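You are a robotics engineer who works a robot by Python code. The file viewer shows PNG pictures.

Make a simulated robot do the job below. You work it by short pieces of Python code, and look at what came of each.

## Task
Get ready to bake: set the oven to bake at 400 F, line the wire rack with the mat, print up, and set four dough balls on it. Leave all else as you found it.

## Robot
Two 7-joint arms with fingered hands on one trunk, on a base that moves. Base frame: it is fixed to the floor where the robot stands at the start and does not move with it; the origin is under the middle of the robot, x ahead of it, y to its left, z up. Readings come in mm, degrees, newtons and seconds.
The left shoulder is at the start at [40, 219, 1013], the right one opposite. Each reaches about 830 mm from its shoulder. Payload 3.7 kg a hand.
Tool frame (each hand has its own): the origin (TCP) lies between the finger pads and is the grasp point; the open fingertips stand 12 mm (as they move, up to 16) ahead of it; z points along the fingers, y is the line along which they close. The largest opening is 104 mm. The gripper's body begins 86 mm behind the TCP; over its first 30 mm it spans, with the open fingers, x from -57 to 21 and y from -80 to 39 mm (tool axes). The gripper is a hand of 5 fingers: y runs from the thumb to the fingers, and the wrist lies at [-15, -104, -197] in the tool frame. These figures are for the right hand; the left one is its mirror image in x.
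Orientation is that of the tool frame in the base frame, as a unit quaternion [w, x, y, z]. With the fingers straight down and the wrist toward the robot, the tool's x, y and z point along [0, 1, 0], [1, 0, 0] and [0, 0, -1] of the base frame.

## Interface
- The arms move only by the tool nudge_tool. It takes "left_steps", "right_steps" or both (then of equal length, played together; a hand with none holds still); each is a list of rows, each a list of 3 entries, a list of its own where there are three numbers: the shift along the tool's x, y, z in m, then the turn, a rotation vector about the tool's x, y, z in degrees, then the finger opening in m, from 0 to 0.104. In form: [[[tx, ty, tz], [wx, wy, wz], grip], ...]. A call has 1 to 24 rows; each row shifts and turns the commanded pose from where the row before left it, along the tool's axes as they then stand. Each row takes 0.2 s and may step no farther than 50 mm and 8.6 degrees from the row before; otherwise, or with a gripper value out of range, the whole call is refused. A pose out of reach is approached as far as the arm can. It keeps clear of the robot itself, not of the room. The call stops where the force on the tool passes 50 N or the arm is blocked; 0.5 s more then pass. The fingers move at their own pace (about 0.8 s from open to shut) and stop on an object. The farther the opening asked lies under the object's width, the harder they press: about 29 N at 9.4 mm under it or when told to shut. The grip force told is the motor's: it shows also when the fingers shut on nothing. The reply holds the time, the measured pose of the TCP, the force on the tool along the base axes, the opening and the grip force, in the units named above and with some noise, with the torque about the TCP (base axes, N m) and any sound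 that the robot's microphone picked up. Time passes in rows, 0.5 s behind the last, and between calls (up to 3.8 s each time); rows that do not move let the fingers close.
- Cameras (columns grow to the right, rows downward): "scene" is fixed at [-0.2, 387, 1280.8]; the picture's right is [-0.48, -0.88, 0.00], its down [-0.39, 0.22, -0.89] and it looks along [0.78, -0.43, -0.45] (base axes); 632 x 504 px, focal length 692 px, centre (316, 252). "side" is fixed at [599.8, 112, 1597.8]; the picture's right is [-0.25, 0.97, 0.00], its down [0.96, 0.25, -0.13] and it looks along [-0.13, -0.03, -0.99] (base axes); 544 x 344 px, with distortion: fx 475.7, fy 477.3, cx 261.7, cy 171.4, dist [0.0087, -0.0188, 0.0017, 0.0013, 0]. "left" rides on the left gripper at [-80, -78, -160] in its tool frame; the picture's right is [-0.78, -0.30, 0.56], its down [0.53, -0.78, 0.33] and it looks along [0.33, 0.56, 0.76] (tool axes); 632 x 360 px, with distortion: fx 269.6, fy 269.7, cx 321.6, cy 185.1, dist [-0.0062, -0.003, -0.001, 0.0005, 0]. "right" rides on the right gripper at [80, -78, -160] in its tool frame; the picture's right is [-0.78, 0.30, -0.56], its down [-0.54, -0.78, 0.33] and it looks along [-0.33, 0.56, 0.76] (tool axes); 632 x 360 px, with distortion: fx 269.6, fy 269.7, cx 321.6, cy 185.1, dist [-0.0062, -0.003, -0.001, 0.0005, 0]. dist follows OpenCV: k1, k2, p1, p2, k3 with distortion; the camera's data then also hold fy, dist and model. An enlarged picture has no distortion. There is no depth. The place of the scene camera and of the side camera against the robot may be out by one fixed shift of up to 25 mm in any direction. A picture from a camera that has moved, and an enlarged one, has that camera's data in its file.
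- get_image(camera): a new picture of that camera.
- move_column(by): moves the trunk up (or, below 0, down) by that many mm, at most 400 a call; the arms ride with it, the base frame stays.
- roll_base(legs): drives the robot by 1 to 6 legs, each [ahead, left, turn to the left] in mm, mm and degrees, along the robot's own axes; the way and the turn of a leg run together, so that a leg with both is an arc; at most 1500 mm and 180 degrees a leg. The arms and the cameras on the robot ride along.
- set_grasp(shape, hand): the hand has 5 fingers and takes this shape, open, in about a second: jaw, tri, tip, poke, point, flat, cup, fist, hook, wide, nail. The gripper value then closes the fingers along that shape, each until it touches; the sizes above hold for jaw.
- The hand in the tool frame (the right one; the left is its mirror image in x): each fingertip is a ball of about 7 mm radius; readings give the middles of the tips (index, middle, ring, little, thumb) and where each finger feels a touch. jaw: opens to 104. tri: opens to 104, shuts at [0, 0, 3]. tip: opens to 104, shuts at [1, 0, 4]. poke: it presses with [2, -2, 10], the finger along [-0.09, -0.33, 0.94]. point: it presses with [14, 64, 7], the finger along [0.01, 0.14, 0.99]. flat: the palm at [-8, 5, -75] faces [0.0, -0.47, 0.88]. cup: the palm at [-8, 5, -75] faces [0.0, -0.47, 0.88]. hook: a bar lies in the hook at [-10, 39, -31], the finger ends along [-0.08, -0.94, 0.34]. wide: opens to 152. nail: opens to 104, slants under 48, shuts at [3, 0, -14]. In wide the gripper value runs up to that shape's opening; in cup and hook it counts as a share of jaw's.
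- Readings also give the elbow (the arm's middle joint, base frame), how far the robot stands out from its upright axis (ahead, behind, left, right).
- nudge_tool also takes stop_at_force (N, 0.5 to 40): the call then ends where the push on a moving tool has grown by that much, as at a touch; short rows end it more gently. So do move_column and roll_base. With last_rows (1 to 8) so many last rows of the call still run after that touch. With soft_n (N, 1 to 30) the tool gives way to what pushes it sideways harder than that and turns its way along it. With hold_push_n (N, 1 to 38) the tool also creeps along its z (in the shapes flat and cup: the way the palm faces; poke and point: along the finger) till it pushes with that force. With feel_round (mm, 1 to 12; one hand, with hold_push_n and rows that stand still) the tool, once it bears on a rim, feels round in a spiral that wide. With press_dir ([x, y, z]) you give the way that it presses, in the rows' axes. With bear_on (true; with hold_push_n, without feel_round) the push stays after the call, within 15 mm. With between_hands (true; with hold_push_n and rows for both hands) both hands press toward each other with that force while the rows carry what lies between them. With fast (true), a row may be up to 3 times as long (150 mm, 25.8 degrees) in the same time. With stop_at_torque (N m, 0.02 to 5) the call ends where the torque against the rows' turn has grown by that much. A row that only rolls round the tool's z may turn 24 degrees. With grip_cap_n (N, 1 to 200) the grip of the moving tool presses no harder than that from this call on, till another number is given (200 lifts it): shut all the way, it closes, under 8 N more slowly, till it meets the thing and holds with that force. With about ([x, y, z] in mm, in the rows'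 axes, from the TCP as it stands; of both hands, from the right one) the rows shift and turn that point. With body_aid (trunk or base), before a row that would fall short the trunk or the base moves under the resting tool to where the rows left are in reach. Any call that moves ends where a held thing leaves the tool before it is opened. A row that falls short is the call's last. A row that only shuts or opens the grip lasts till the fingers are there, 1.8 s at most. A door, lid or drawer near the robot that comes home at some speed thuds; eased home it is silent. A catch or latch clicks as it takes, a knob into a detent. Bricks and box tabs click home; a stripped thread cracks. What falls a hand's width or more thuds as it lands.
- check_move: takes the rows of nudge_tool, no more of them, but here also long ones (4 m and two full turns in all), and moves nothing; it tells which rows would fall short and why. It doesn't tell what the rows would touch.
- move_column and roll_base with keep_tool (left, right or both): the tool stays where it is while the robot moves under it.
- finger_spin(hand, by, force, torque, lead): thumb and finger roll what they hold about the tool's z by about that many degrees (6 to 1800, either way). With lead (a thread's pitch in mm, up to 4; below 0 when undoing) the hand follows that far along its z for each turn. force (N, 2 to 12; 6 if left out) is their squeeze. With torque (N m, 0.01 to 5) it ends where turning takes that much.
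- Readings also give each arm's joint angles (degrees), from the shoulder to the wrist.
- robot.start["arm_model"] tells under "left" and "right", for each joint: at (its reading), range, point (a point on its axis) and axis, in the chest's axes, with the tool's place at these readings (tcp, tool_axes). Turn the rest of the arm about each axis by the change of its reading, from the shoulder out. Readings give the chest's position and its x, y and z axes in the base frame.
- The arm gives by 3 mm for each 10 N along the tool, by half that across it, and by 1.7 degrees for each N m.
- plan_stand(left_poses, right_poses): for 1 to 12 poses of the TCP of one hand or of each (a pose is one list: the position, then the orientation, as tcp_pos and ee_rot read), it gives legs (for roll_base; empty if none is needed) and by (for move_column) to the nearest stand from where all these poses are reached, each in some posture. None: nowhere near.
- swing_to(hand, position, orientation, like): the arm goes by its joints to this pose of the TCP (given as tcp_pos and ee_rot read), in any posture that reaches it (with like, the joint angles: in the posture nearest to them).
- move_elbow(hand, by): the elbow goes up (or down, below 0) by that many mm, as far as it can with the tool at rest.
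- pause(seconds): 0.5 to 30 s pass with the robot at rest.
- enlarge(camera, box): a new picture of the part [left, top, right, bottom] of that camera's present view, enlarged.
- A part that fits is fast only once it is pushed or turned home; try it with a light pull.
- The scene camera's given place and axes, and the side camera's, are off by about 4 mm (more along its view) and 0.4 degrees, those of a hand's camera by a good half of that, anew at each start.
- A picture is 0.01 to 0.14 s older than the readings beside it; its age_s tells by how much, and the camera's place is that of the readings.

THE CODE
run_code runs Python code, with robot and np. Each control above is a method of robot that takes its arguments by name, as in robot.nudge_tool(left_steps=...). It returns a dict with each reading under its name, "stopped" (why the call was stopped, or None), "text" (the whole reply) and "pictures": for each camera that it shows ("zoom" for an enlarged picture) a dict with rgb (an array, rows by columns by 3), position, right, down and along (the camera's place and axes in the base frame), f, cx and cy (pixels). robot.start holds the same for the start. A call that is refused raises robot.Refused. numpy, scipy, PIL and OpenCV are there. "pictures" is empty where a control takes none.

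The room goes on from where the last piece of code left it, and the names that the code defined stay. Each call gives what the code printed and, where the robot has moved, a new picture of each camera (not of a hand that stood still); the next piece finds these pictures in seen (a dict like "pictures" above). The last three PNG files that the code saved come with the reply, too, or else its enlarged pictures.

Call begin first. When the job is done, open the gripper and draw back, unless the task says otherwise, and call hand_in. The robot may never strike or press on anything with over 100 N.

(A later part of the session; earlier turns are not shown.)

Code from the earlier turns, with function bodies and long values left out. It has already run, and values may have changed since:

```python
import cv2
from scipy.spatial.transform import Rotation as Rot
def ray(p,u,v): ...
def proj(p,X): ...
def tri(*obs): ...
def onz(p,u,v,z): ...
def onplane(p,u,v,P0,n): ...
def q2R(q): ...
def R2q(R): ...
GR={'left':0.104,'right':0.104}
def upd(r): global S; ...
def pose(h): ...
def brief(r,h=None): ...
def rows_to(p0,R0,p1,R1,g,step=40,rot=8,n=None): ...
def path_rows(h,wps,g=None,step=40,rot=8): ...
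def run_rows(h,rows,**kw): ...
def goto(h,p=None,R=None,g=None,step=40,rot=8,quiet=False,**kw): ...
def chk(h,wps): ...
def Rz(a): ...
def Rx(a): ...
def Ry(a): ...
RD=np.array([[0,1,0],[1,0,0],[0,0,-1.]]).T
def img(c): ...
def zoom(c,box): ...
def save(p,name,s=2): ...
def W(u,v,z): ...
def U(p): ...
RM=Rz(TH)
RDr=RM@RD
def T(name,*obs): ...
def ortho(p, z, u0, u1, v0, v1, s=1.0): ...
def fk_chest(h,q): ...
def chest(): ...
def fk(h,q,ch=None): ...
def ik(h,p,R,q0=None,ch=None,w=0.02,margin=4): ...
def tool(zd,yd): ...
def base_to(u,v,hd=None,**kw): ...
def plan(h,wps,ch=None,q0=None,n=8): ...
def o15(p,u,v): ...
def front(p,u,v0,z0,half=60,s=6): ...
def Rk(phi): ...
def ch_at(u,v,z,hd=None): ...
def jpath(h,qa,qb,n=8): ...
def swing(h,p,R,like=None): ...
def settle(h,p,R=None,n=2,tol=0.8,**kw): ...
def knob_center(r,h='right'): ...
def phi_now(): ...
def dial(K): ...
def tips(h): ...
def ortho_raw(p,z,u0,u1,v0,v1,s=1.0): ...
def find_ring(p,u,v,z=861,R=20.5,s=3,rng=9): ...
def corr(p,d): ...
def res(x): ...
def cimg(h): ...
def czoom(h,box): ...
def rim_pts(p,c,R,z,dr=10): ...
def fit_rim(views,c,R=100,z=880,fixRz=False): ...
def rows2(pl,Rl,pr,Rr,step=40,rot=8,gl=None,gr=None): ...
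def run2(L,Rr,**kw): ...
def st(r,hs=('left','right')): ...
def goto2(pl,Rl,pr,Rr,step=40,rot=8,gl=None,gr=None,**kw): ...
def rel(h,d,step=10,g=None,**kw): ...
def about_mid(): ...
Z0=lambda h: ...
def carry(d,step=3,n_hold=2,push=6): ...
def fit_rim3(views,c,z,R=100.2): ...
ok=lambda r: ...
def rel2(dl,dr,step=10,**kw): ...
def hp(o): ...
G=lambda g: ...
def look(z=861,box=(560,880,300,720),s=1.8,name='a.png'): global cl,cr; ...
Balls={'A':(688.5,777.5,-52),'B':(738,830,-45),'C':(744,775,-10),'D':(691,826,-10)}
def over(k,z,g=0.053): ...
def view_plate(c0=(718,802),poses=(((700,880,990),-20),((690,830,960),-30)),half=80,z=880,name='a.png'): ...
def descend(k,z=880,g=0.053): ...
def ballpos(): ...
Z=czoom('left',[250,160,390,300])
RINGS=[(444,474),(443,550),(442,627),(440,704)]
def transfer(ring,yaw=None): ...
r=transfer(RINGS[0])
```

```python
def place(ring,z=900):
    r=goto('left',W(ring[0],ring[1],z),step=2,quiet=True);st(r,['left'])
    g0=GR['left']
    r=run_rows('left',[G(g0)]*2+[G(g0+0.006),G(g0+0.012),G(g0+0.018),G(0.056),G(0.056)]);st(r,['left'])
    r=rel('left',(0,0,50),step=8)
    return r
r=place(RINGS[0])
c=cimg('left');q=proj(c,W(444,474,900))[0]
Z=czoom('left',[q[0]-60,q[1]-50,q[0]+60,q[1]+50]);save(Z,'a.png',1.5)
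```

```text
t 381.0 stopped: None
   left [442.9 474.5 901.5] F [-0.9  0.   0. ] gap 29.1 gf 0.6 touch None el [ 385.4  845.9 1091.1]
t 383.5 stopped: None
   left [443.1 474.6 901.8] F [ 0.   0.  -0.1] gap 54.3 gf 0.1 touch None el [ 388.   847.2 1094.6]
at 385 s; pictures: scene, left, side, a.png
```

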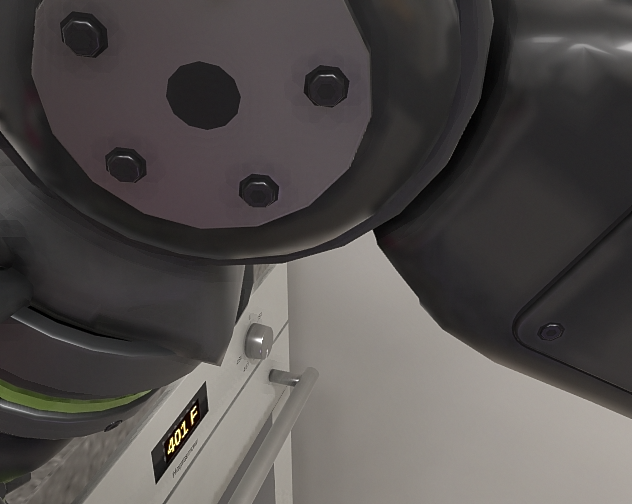

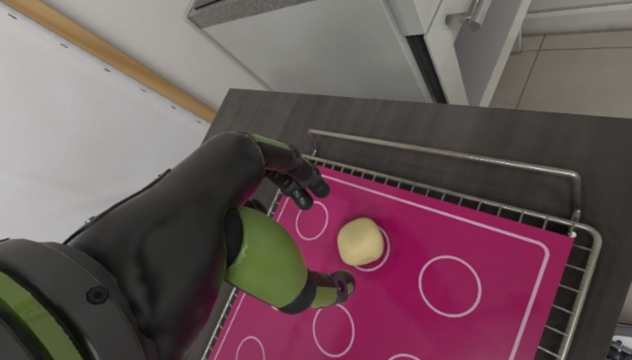

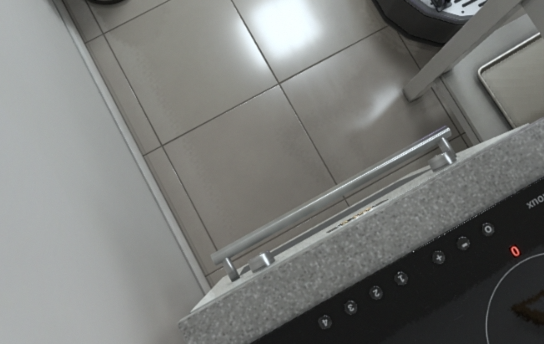

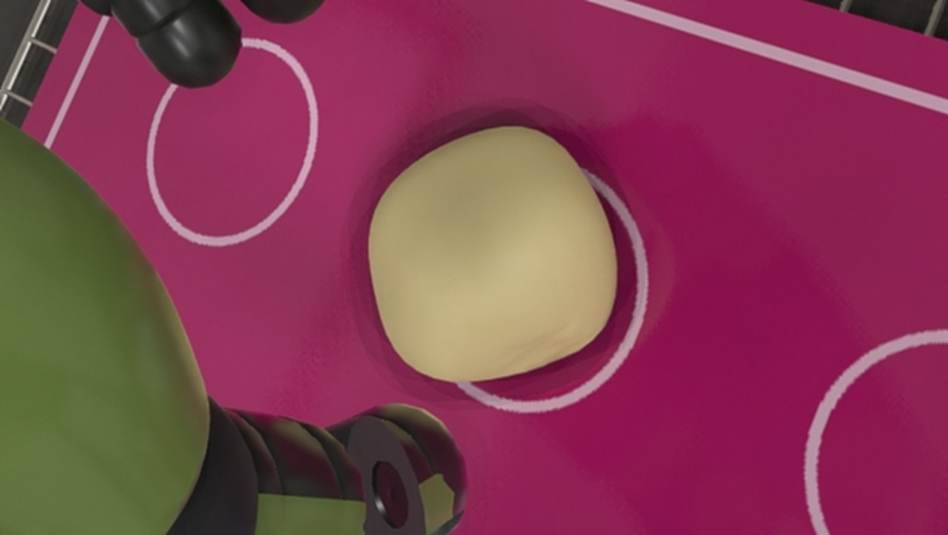

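```python
r=goto('left',W(600,760,975),quiet=True)
BV3=view_plate(poses=(((700,880,990),-20),((690,830,960),-30)))
print(chk('left',[(W(744,775,935),RM@Rz(-50)@RD),(W(744,775,879),None)]).split('\n')[0])
```

```text
left hand would fall short: row 1, 2 (row 1: the arm is stretched; short by 6.0 mm and 1.0 degrees; no clear posture reaches the last pose from here; it does with the base 100.0 mm ahead and 0.0 to the left; it does with the tool turned by [30.0, -4.0, 0.0] degrees about the base axes; with body_aid the robot looks for a place from which the rows are in reach)
at 390 s; pictures: scene, left, side, a.png
```

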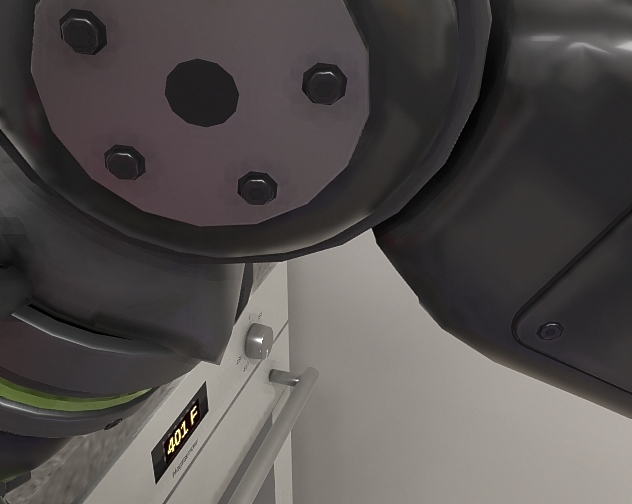

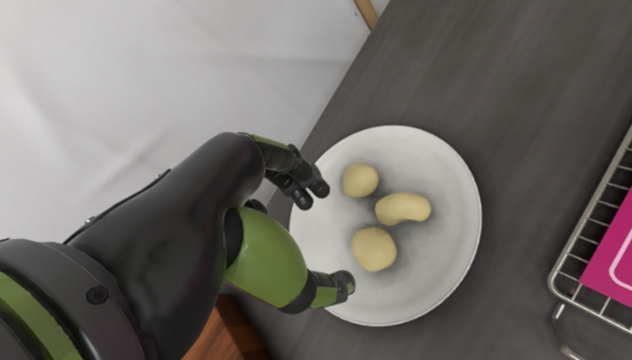

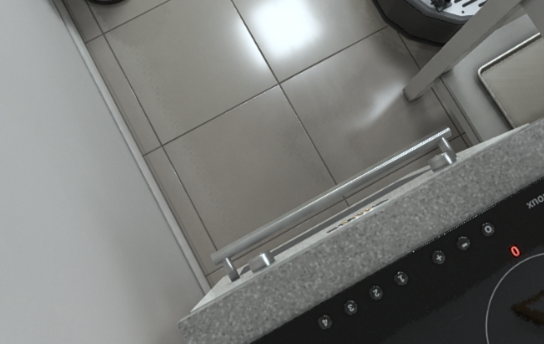

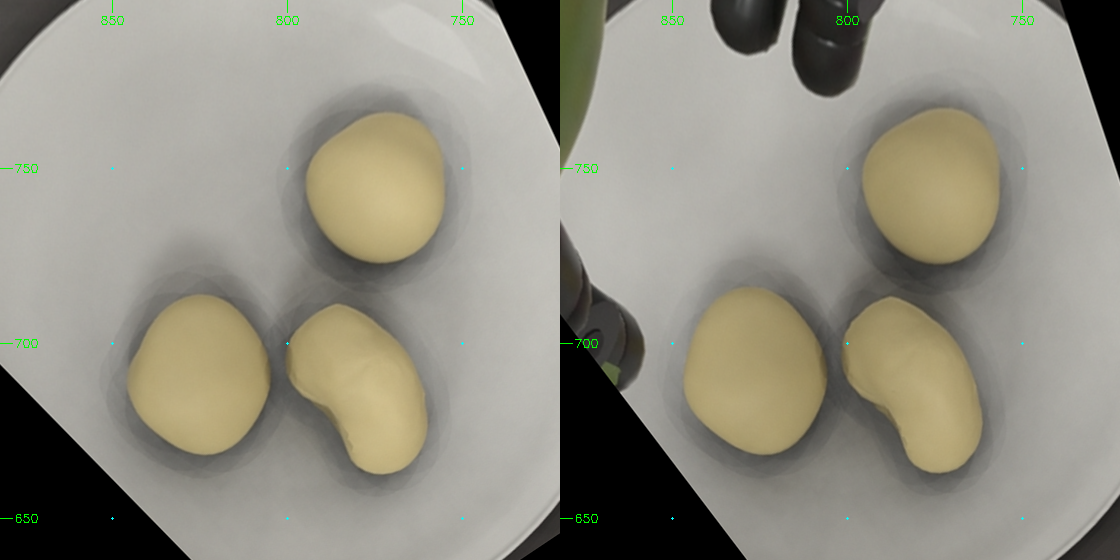

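```python
Balls['D']=(690.5,825.5,0)
r=descend('D',z=880,g=0.056)
def close_to(gs,cap=1.5):
    for g in gs:
        r=run_rows('left',[G(g)],grip_cap_n=cap);print(g,r['left_finger_gap'],r['left_grasp_force'],[t[1] for t in r['left_fingertips']],r['stopped'])
        if r['left_finger_gap']<g*1000-4: break
    return r
r=close_to((0.048,0.043,0.038,0.034))
Z=czoom('left',[250,160,390,300]);save(Z,'a.png',1.3)
r=rel('left',(0,0,12),step=2);st(r,['left'])
Z=czoom('left',[250,160,390,300]);save(Z,'b.png',1.3)
```

```text
t 393.5 stopped: None
   left [691.7 825.7 881.6] F [-0.   0.1  0. ] gap 54.3 gf 0.0 touch None el [ 346.5 1012.3 1078.8]
[[726.6 816.9 877.5]
 [727.2 834.7 877.9]
 [656.6 826.1 878.4]]
0.048 48.4 0.0 [31.7, 32.2, -7.3, -8.1, -30.9] None
0.043 43.3 0.0 [30.6, 28.8, -7.3, -8.1, -28.8] None
0.038 37.5 0.0 [27.2, 27.2, -7.3, -8.1, -26.4] None
0.034 33.4 0.1 [24.4, 24.3, -7.3, -8.1, -23.9] None
t 398.6 stopped: None
   left [691.9 825.5 894. ] F [-0.6 -0.  -0.1] gap 33.6 gf 0.2 touch None el [ 346.1 1014.5 1084.6]
at 399 s; pictures: scene, left, side, a.png, b.png
```

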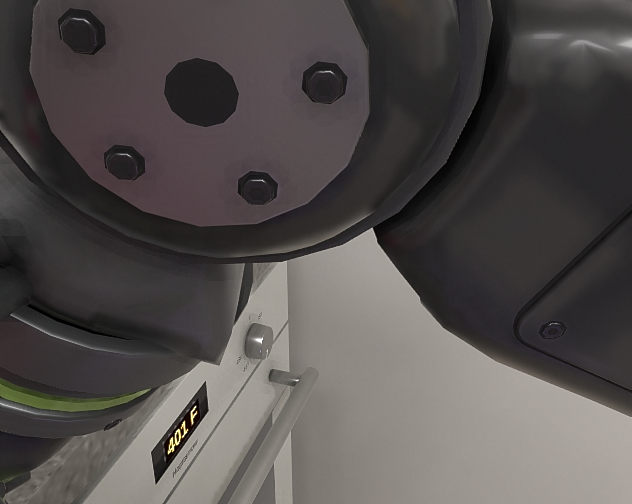

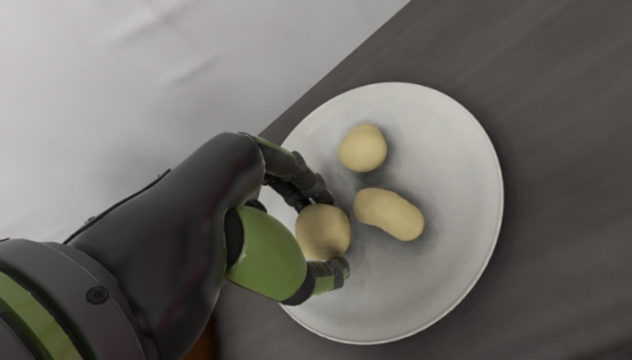

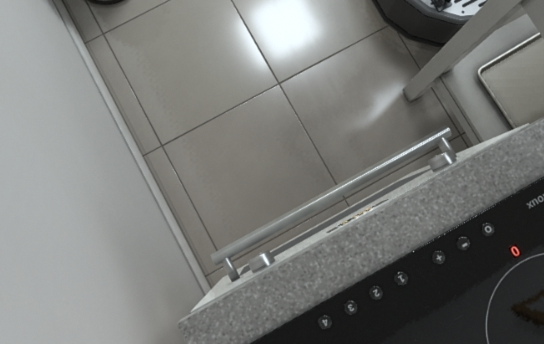

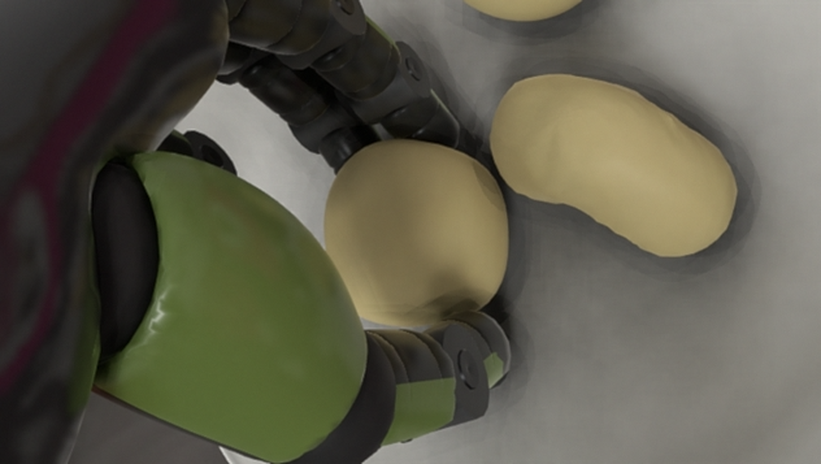

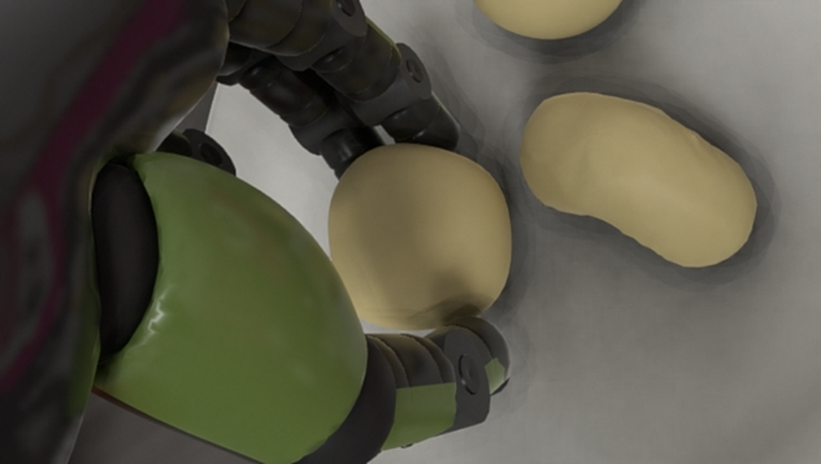

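```python
b0=ballpos();r=rel('left',(0,0,10),step=3);r=upd(robot.pause(seconds=2));b1=ballpos();print(b0,b1)
if np.linalg.norm(b0[0]-b1[0])<3:
    r=transfer(RINGS[1],yaw=-15)
Z=czoom('left',[250,160,390,300]);save(Z,'b.png',1.3)
```

```text
(array([323.4, 208.9]), 773) (array([323.5, 209. ]), 776)
t 406.6 stopped: None
   left [541.1 680.4 933.8] F [ 0.7 -0.5 -0.5] gap 33.4 gf 0.2 touch None el [ 354.9 1003.2 1103.9]
(array([309.9, 222. ]), 58)
t 409.4 stopped: None
   left [443.7 550.1 912.6] F [-0.2  1.3  0.6] gap 33.4 gf 0.1 touch None el [ 385.9  883.2 1099.5]
(array([370.8, 181.9]), 76)
at 409 s; pictures: scene, left, side, b.png
```

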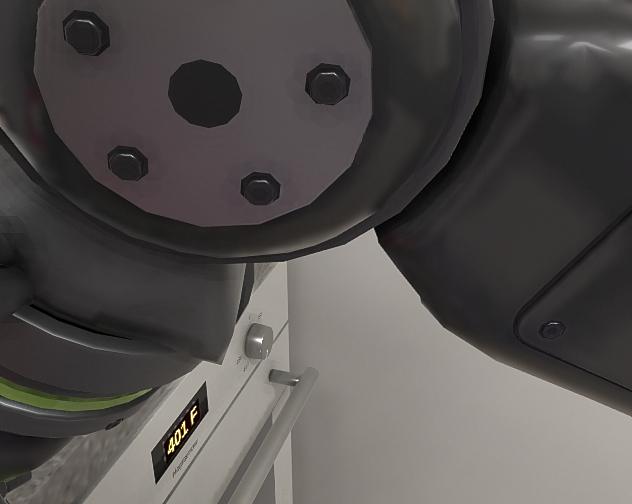

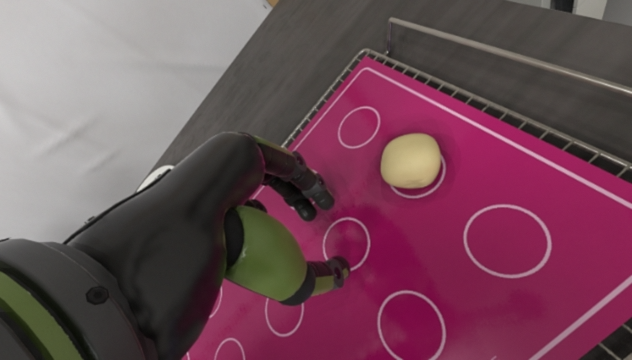

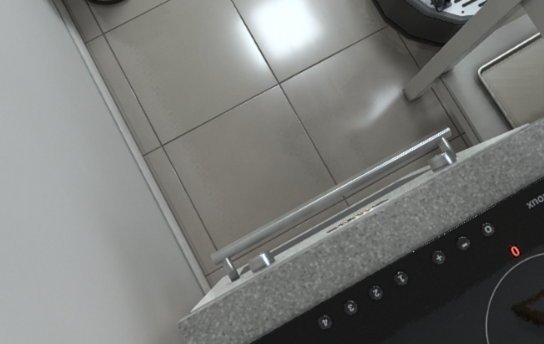

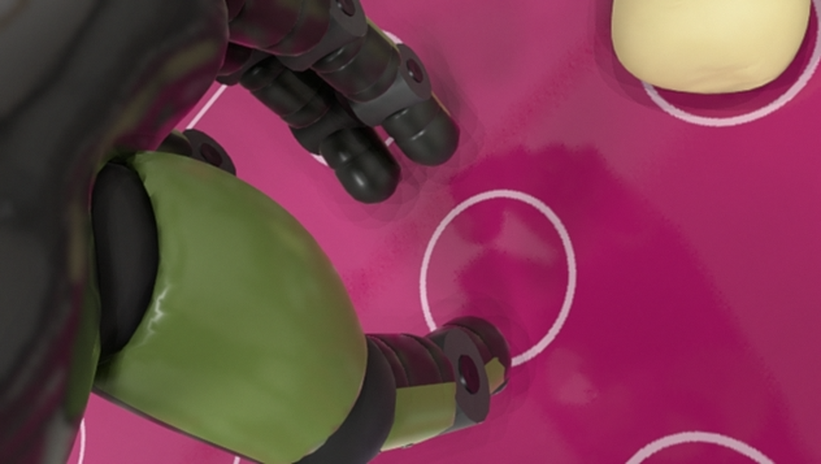

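```python
r=rel('left',(0,0,90),step=20)
r=goto('left',W(580,850,1040),RM@Rz(-10)@RD,quiet=True)
c=cimg('left');save(c,'b.png',2);save(ortho(c,878,450,880,550,1000,2),'a.png',1)
```

```text
at 413 s; pictures: scene, left, side, b.png, a.png
```

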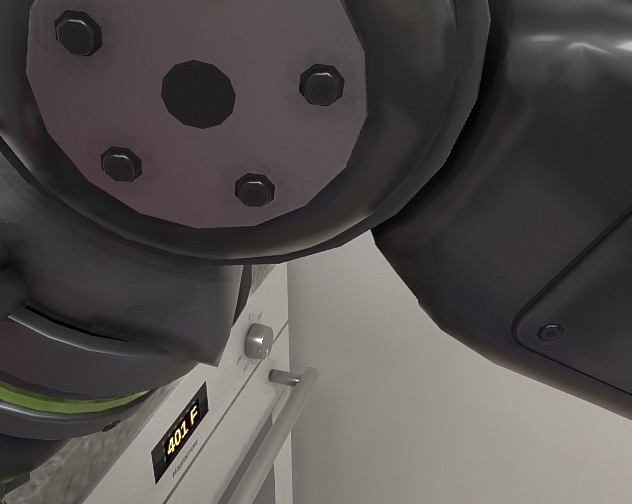

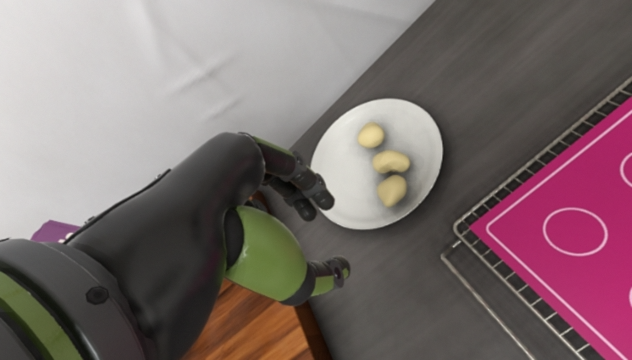

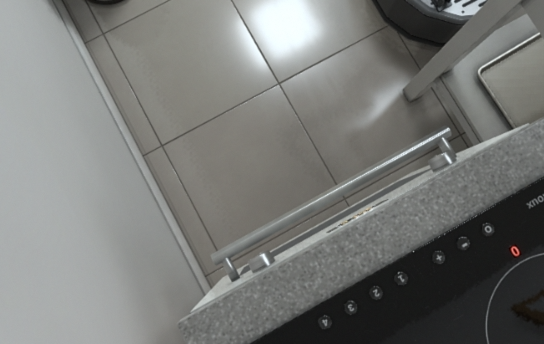

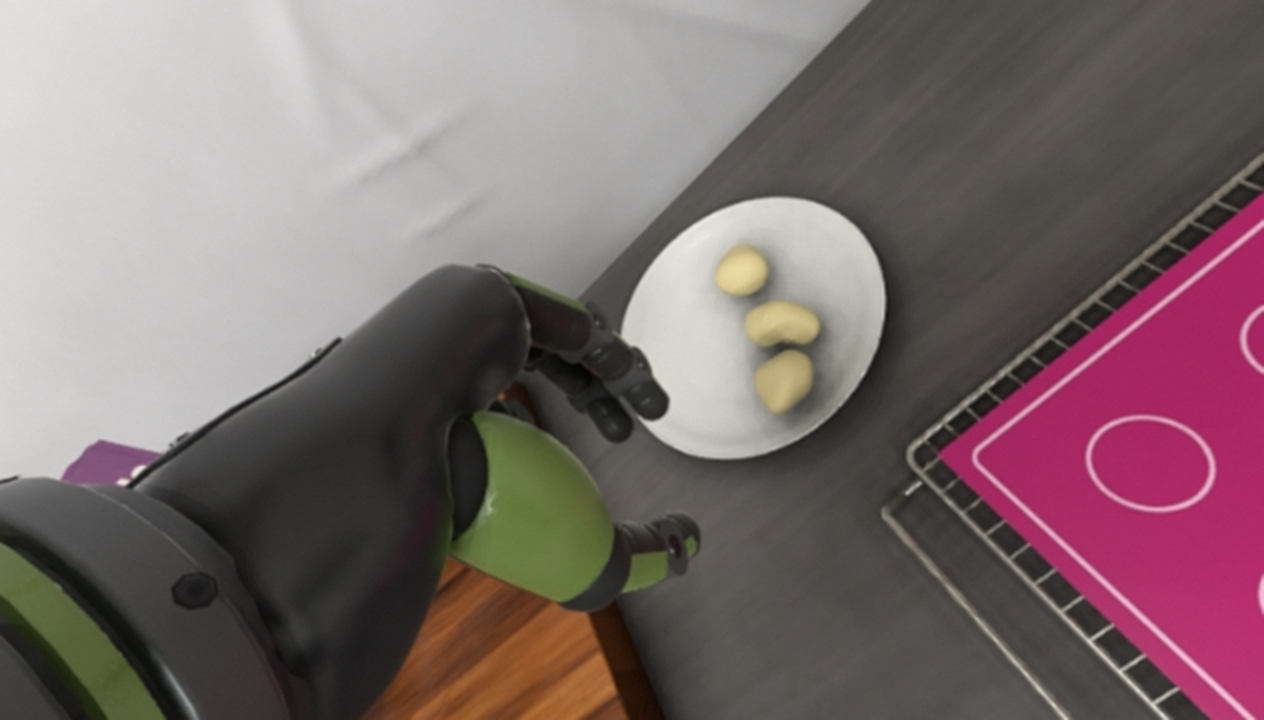

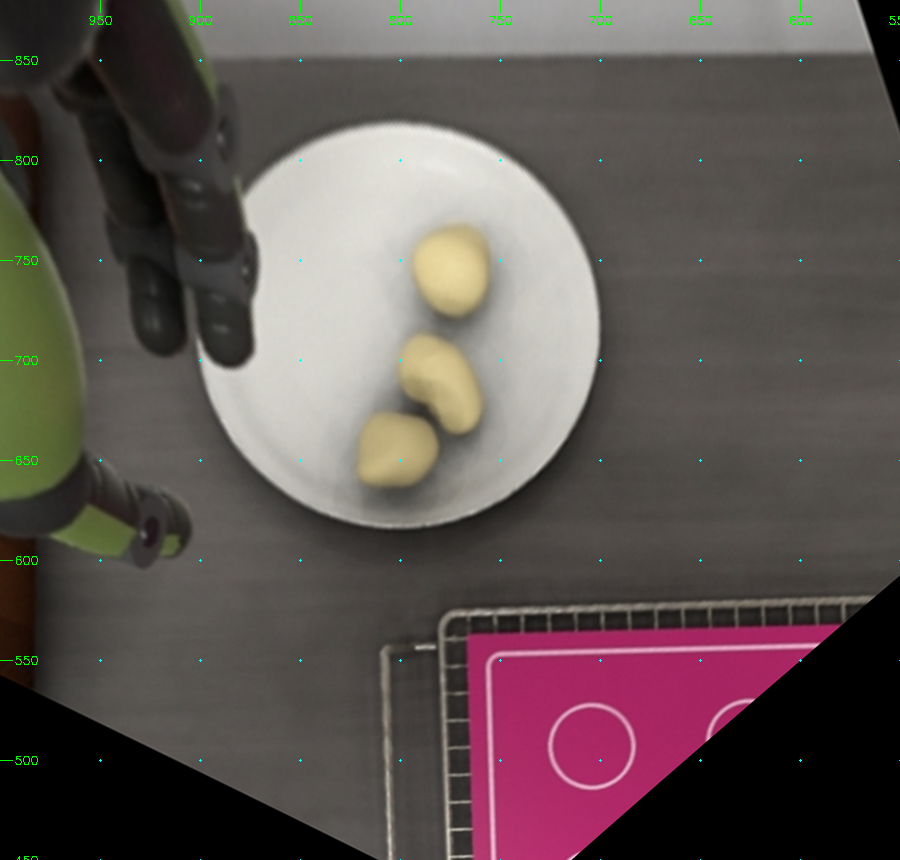

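```python
BV4=view_plate(c0=(700,795),poses=(((670,880,990),-20),((660,850,985),-60),((660,830,960),-30)),half=75,z=882)
```

```text
at 417 s; pictures: scene, left, side, a.png
```

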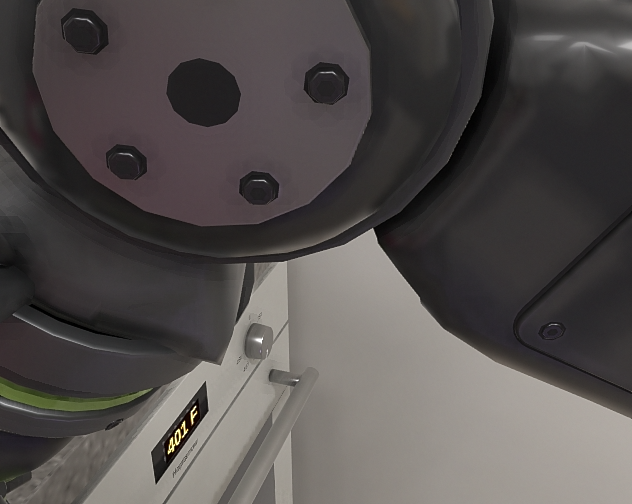

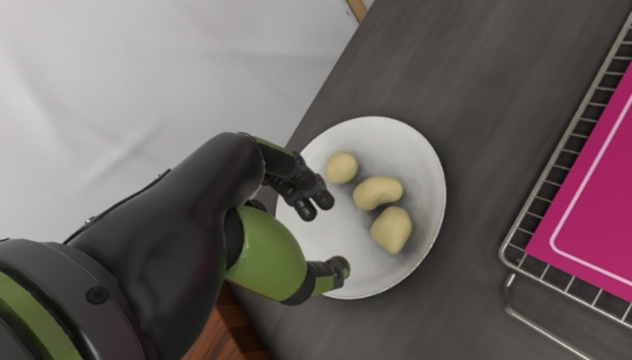

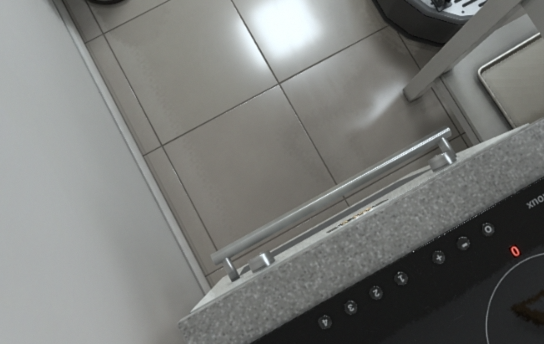

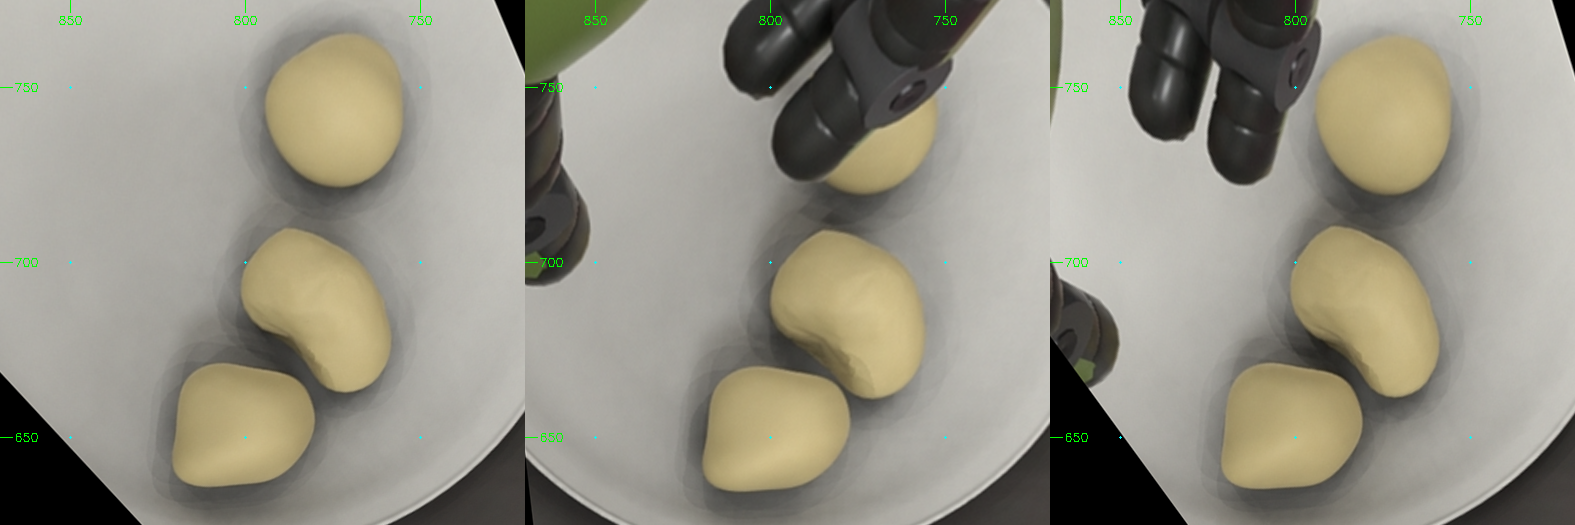

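```python
def smooth(h,p1,R1=None,vmax=10,rmax=2.5,**kw):
    p0,R0=pose(h);p1=np.array(p1,float);R1=R0 if R1 is None else R1
    rv=Rot.from_matrix(R0.T@R1).as_rotvec()
    n=int(np.clip(max(np.linalg.norm(p1-p0)/vmax,np.degrees(np.linalg.norm(rv))/rmax)*1.57,4,24))
    s=(1-np.cos(np.linspace(0,np.pi,n+1)))/2;rows=[]
    for a,b in zip(s[:-1],s[1:]):
        R=R0@Rot.from_rotvec(rv*a).as_matrix()
        rows.append([list(map(float,R.T@(p1-p0)*(b-a)/1000)),list(map(float,np.degrees(rv)*(b-a))),GR[h]])
    return run_rows(h,rows,**kw)
def held():
    b=ballpos();return b is not None and b[1]>300 and np.linalg.norm(b[0]-[324,209])<14,b
RC=RM@Ry(-4)@Rz(-45)@RD
print(chk('left',[(W(744.5,774.5,935),RC),(W(744.5,774.5,878),None)]).split('\n')[0])
r=goto('left',W(744.5,774.5,935),RC,g=0.052,quiet=True)
r=goto('left',W(744.5,774.5,910),RC,quiet=True)
r=goto('left',W(744.5,774.5,877.5),RC,step=3,quiet=True,stop_at_force=2);st(r,['left']);print(tips('left')[[0,1,4]])
Z=czoom('left',[250,160,390,300]);save(Z,'a.png',1.3)
```

```text
every row is in reach
t 421.4 stopped: stopped in row 11 (left hand): the force on the tool changed by as much as was asked; the commanded pose now lies on the row's line, as far along as the tool got
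   left [745.9 773.8 881.9] F [-1.2 -0.5  1.3] gap 51.1 gf 0.0 touch [[-13.4, 33.6, 11.6], None, None, None, None] el [ 376.6  918.1 1063.9]
[[763.2 743.7 878.9]
 [775.6 757.3 879.6]
 [722.5 798.  877.5]]
at 421 s; pictures: scene, left, side, a.png
```

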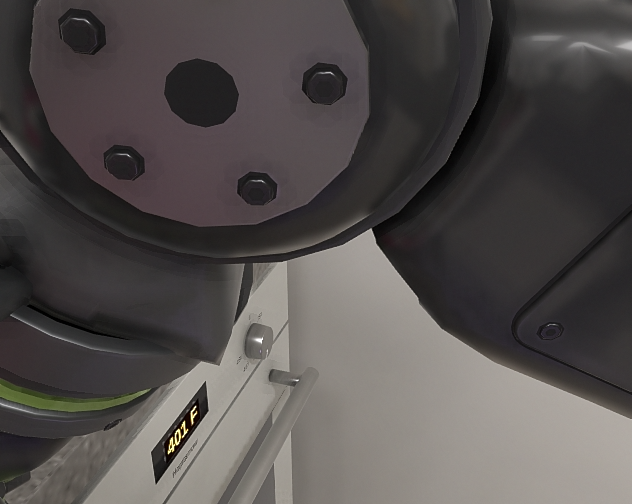

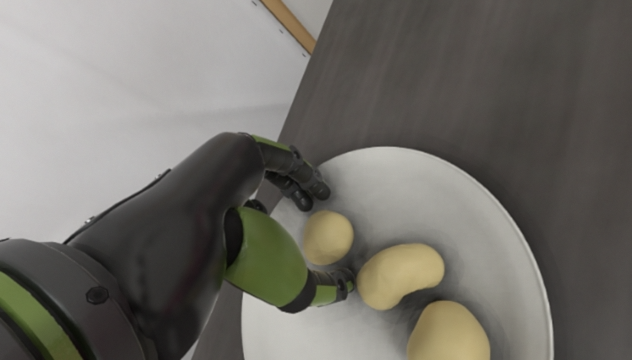

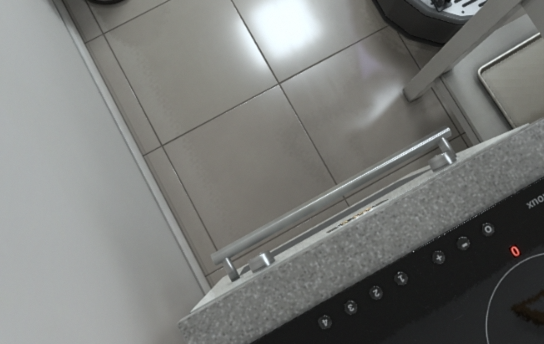

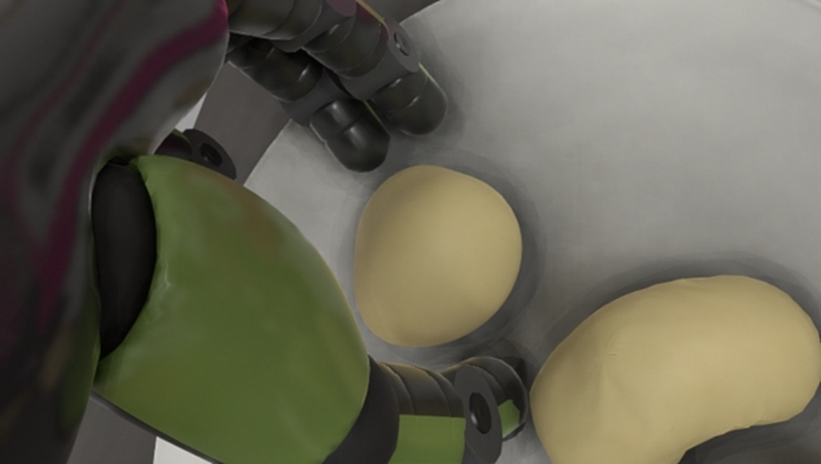

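```python
r=close_to((0.044,))
r=goto('left',W(744,774.5,878.3),RC,step=1.5,quiet=True,stop_at_force=2);st(r,['left']);print(tips('left')[[0,1,4]])
r=close_to((0.038,0.033,0.028),cap=2)
Z=czoom('left',[250,160,390,300]);save(Z,'a.png',1.3);print(held())
r=smooth('left',pose('left')[0]+[0,0,14],vmax=3);st(r,['left']);print(held())
Z=czoom('left',[250,160,390,300]);save(Z,'b.png',1.3)
```

```text
0.044 44.1 0.0 [29.9, 29.7, -7.2, -7.9, -28.2] None
t 423.8 stopped: stopped in row 3 (left hand): the force on the tool changed by as much as was asked; the commanded pose now lies on the row's line, as far along as the tool got
   left [744.1 772.9 880.3] F [-1.2  0.7 -0.1] gap 43.7 gf 0.0 touch [[-12.7, 30.1, 11.2], None, None, None, None] el [ 375.7  922.  1063. ]
[[758.5 746.6 877.1]
 [771.6 758.4 878.6]
 [722.8 794.2 875.5]]
0.038 40.0 1.9 [26.5, 27.0, -7.2, -7.8, -27.7] None
0.033 33.5 2.2 [24.4, 24.2, -6.9, -8.3, -23.1] None
0.028 33.0 2.6 [22.9, 24.2, -6.9, -7.6, -21.7] None
(np.True_, (array([324. , 209.8]), 614))
t 427.7 stopped: None
   left [742.9 773.1 895. ] F [-0.7  0.3 -0.8] gap 27.1 gf 1.3 touch None el [ 375.3  925.2 1067.3]
(np.True_, (array([324.9, 209.6]), 565))
at 428 s; pictures: scene, left, side, a.png, b.png
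```

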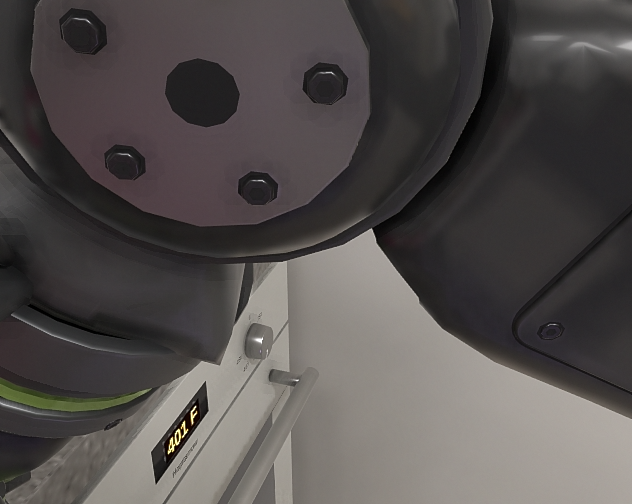

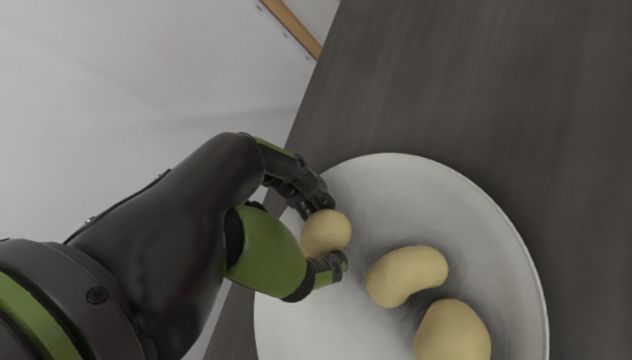

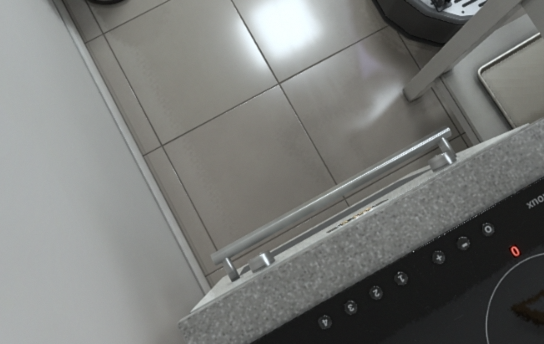

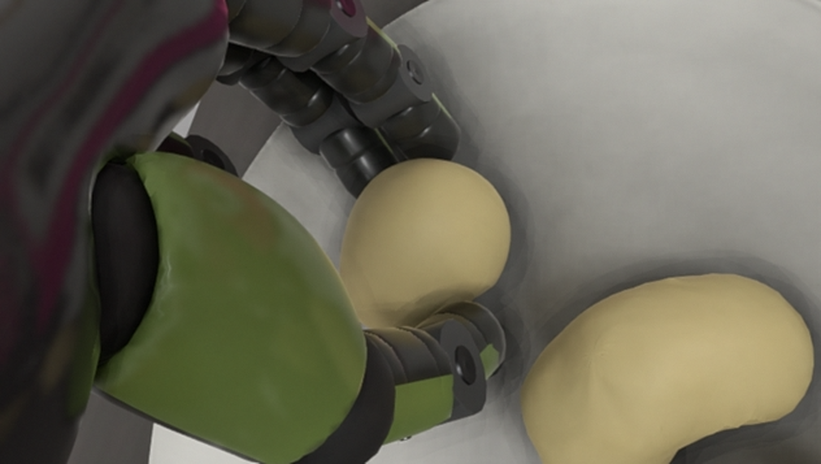

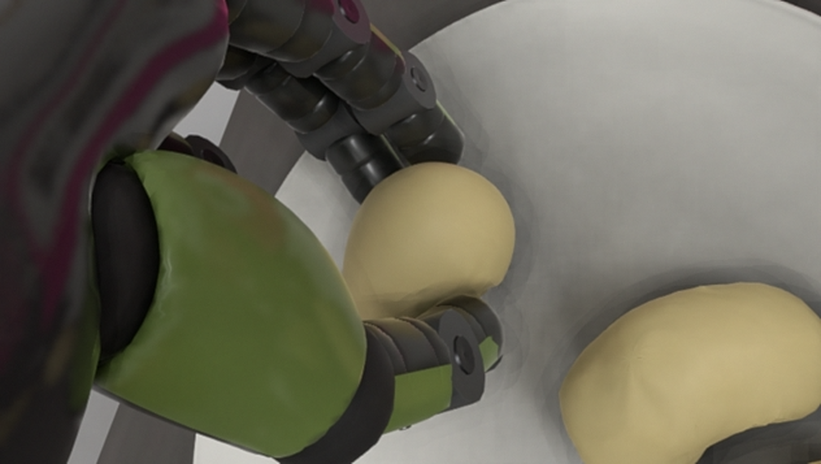

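```python
def carry_ball(wps):
    for p in wps:
        r=smooth('left',W(*p),vmax=12);ok,b=held();print(U(pose('left')[0]),r['stopped'],r['left_finger_gap'],ok,b)
        if not ok: return False
    return True
if carry_ball([(742,772,914),(630,650,914),(443,550,914)]):
    r=place(RINGS[1],z=899.5)
c=cimg('left');q=proj(c,W(443,550,900))[0]
Z=czoom('left',[q[0]-60,q[1]-50,q[0]+60,q[1]+50]);save(Z,'a.png',1.3)
```

```text
[742.7 774.2 913.7] None 26.6 True (array([325. , 209.5]), 572)
[628.  648.  914.7] None 26.5 True (array([324.7, 209.4]), 587)
[444.9 550.3 916. ] None 26.5 True (array([322.8, 210.7]), 672)
t 440.4 stopped: None
   left [442.8 549.8 900.2] F [ 0.5 -0.1 -0.4] gap 26.5 gf 0.6 touch None el [ 374.9  923.3 1048. ]
t 442.9 stopped: None
   left [443.4 549.7 898.3] F [-0.1 -0.1 -0.1] gap 55.0 gf 0.0 touch None el [ 374.9  927.9 1043.7]
at 445 s; pictures: scene, left, side, a.png
```

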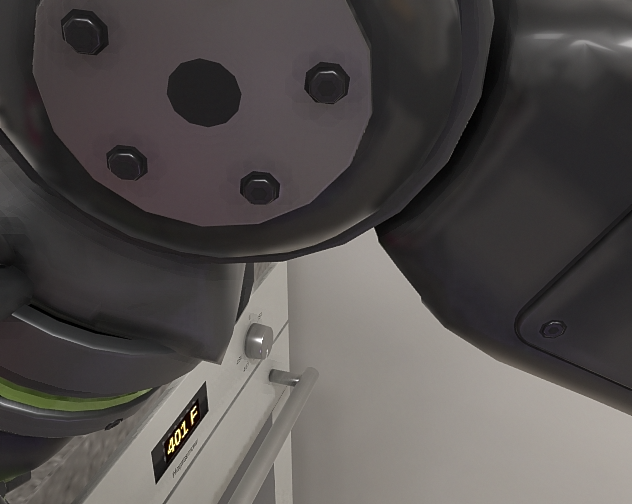

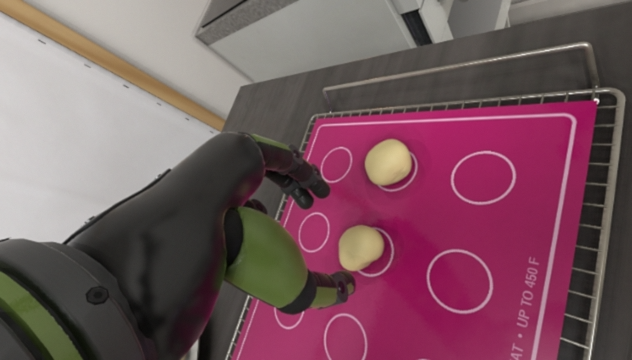

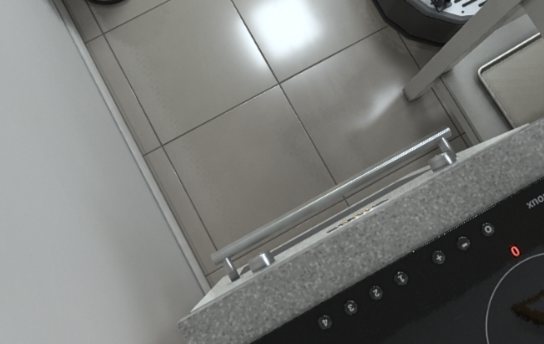

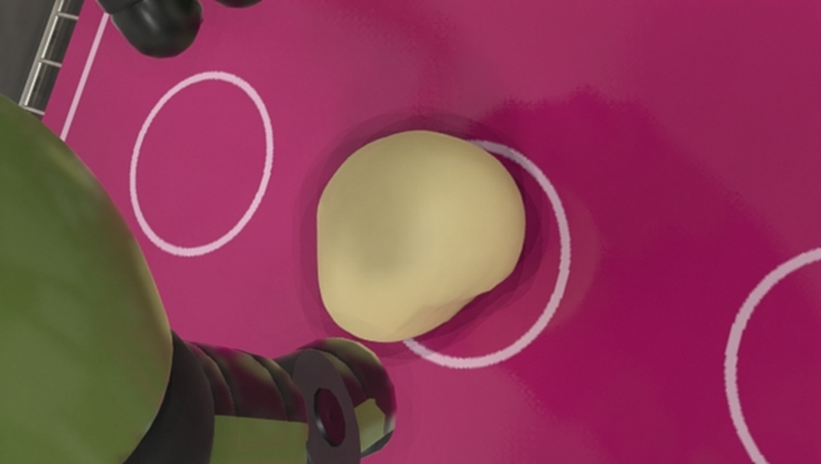

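```python
r=goto('left',W(600,760,975),quiet=True)
BV5=view_plate(c0=(680,790),poses=(((670,880,990),-20),((700,870,975),-50),((640,900,950),-30)),half=60,z=882)
SV=[]
for p,R in(((600,800,950),RM@Rz(-30)@Ry(-25)@RD),):
    goto('left',W(*p),R,quiet=True);c=cimg('left');q=proj(c,W(675,790,882))[0];print(q)
    SV.append(czoom('left',[max(0,q[0]-60),max(0,q[1]-50),min(632,q[0]+60),min(360,q[1]+50)]));save(SV[-1],'b.png',1.3)
```

```text
[339.70325415 236.10320157]
at 452 s; pictures: scene, left, side, a.png, b.png
```

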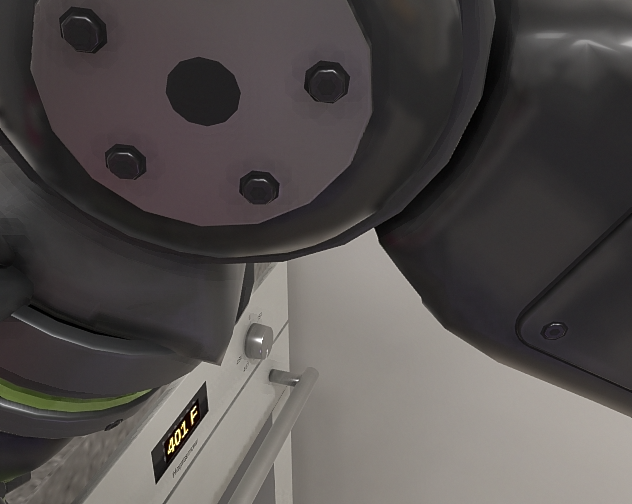

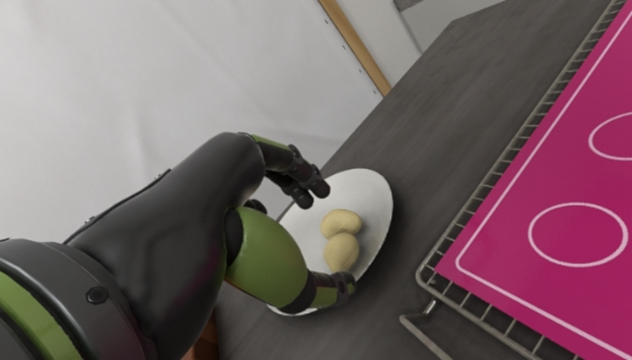

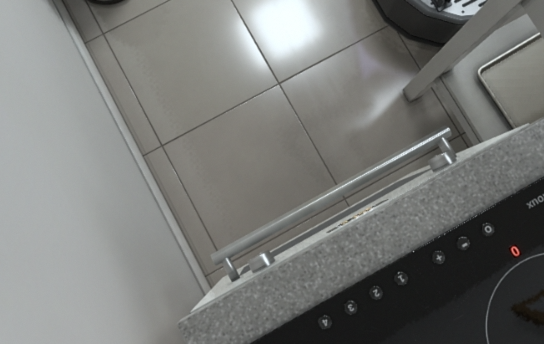

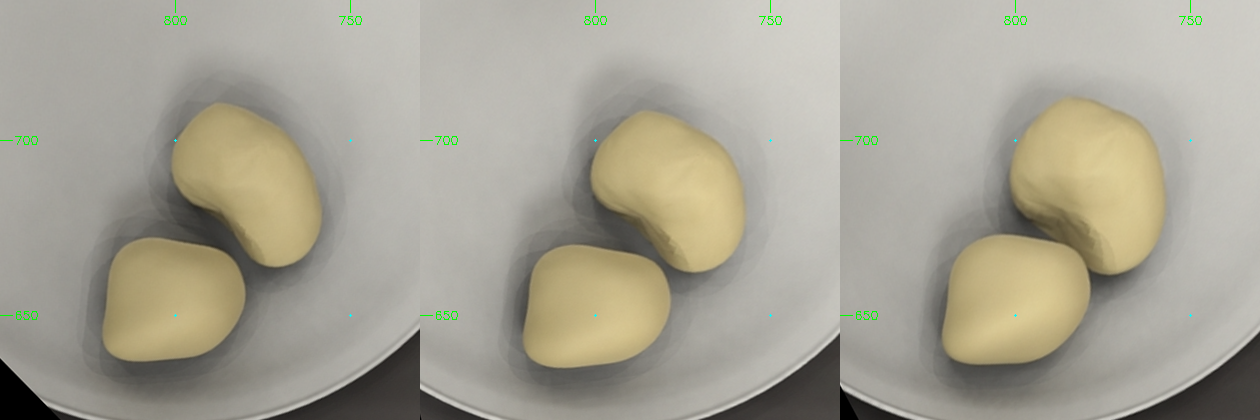

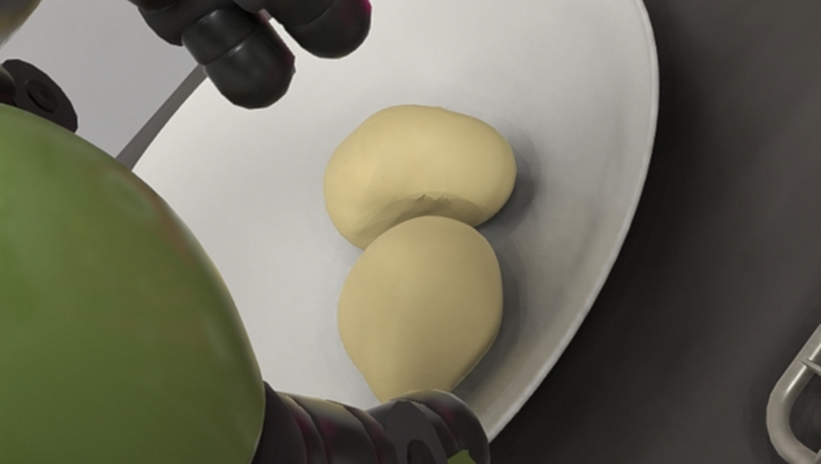

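```python
RA=RM@Rz(26)@RD
r=goto('left',W(660,800,960),RDr,g=0.06,quiet=True)
r=goto('left',W(686,779.5,935),RA,g=0.06,quiet=True)
r=goto('left',W(686,779.5,912),RA,quiet=True)
r=goto('left',W(686,779.5,887),RA,step=3,quiet=True,stop_at_force=2);st(r,['left']);print(tips('left')[[0,1,4]])
Z=czoom('left',[250,160,390,300]);save(Z,'a.png',1.3)
r=close_to((0.052,0.046,0.040),cap=2.5)
Z=czoom('left',[250,160,390,300]);save(Z,'b.png',1.3)
```

```text
t 458.1 stopped: None
   left [686.  780.8 888. ] F [-1.6  0.3  0. ] gap 59.6 gf 0.0 touch None el [ 371.8  947.4 1049. ]
[[722.8 788.2 884.1]
 [715.9 803.9 883.8]
 [652.9 764.6 884.7]]
0.052 50.5 0.0 [32.7, 33.1, -7.0, -8.2, -32.5] None
0.046 45.5 0.1 [30.2, 31.0, -7.0, -8.3, -30.7] None
0.04 40.4 2.6 [25.7, 26.6, -6.3, -6.2, -25.9] None
at 461 s; pictures: scene, left, side, a.png, b.png
```

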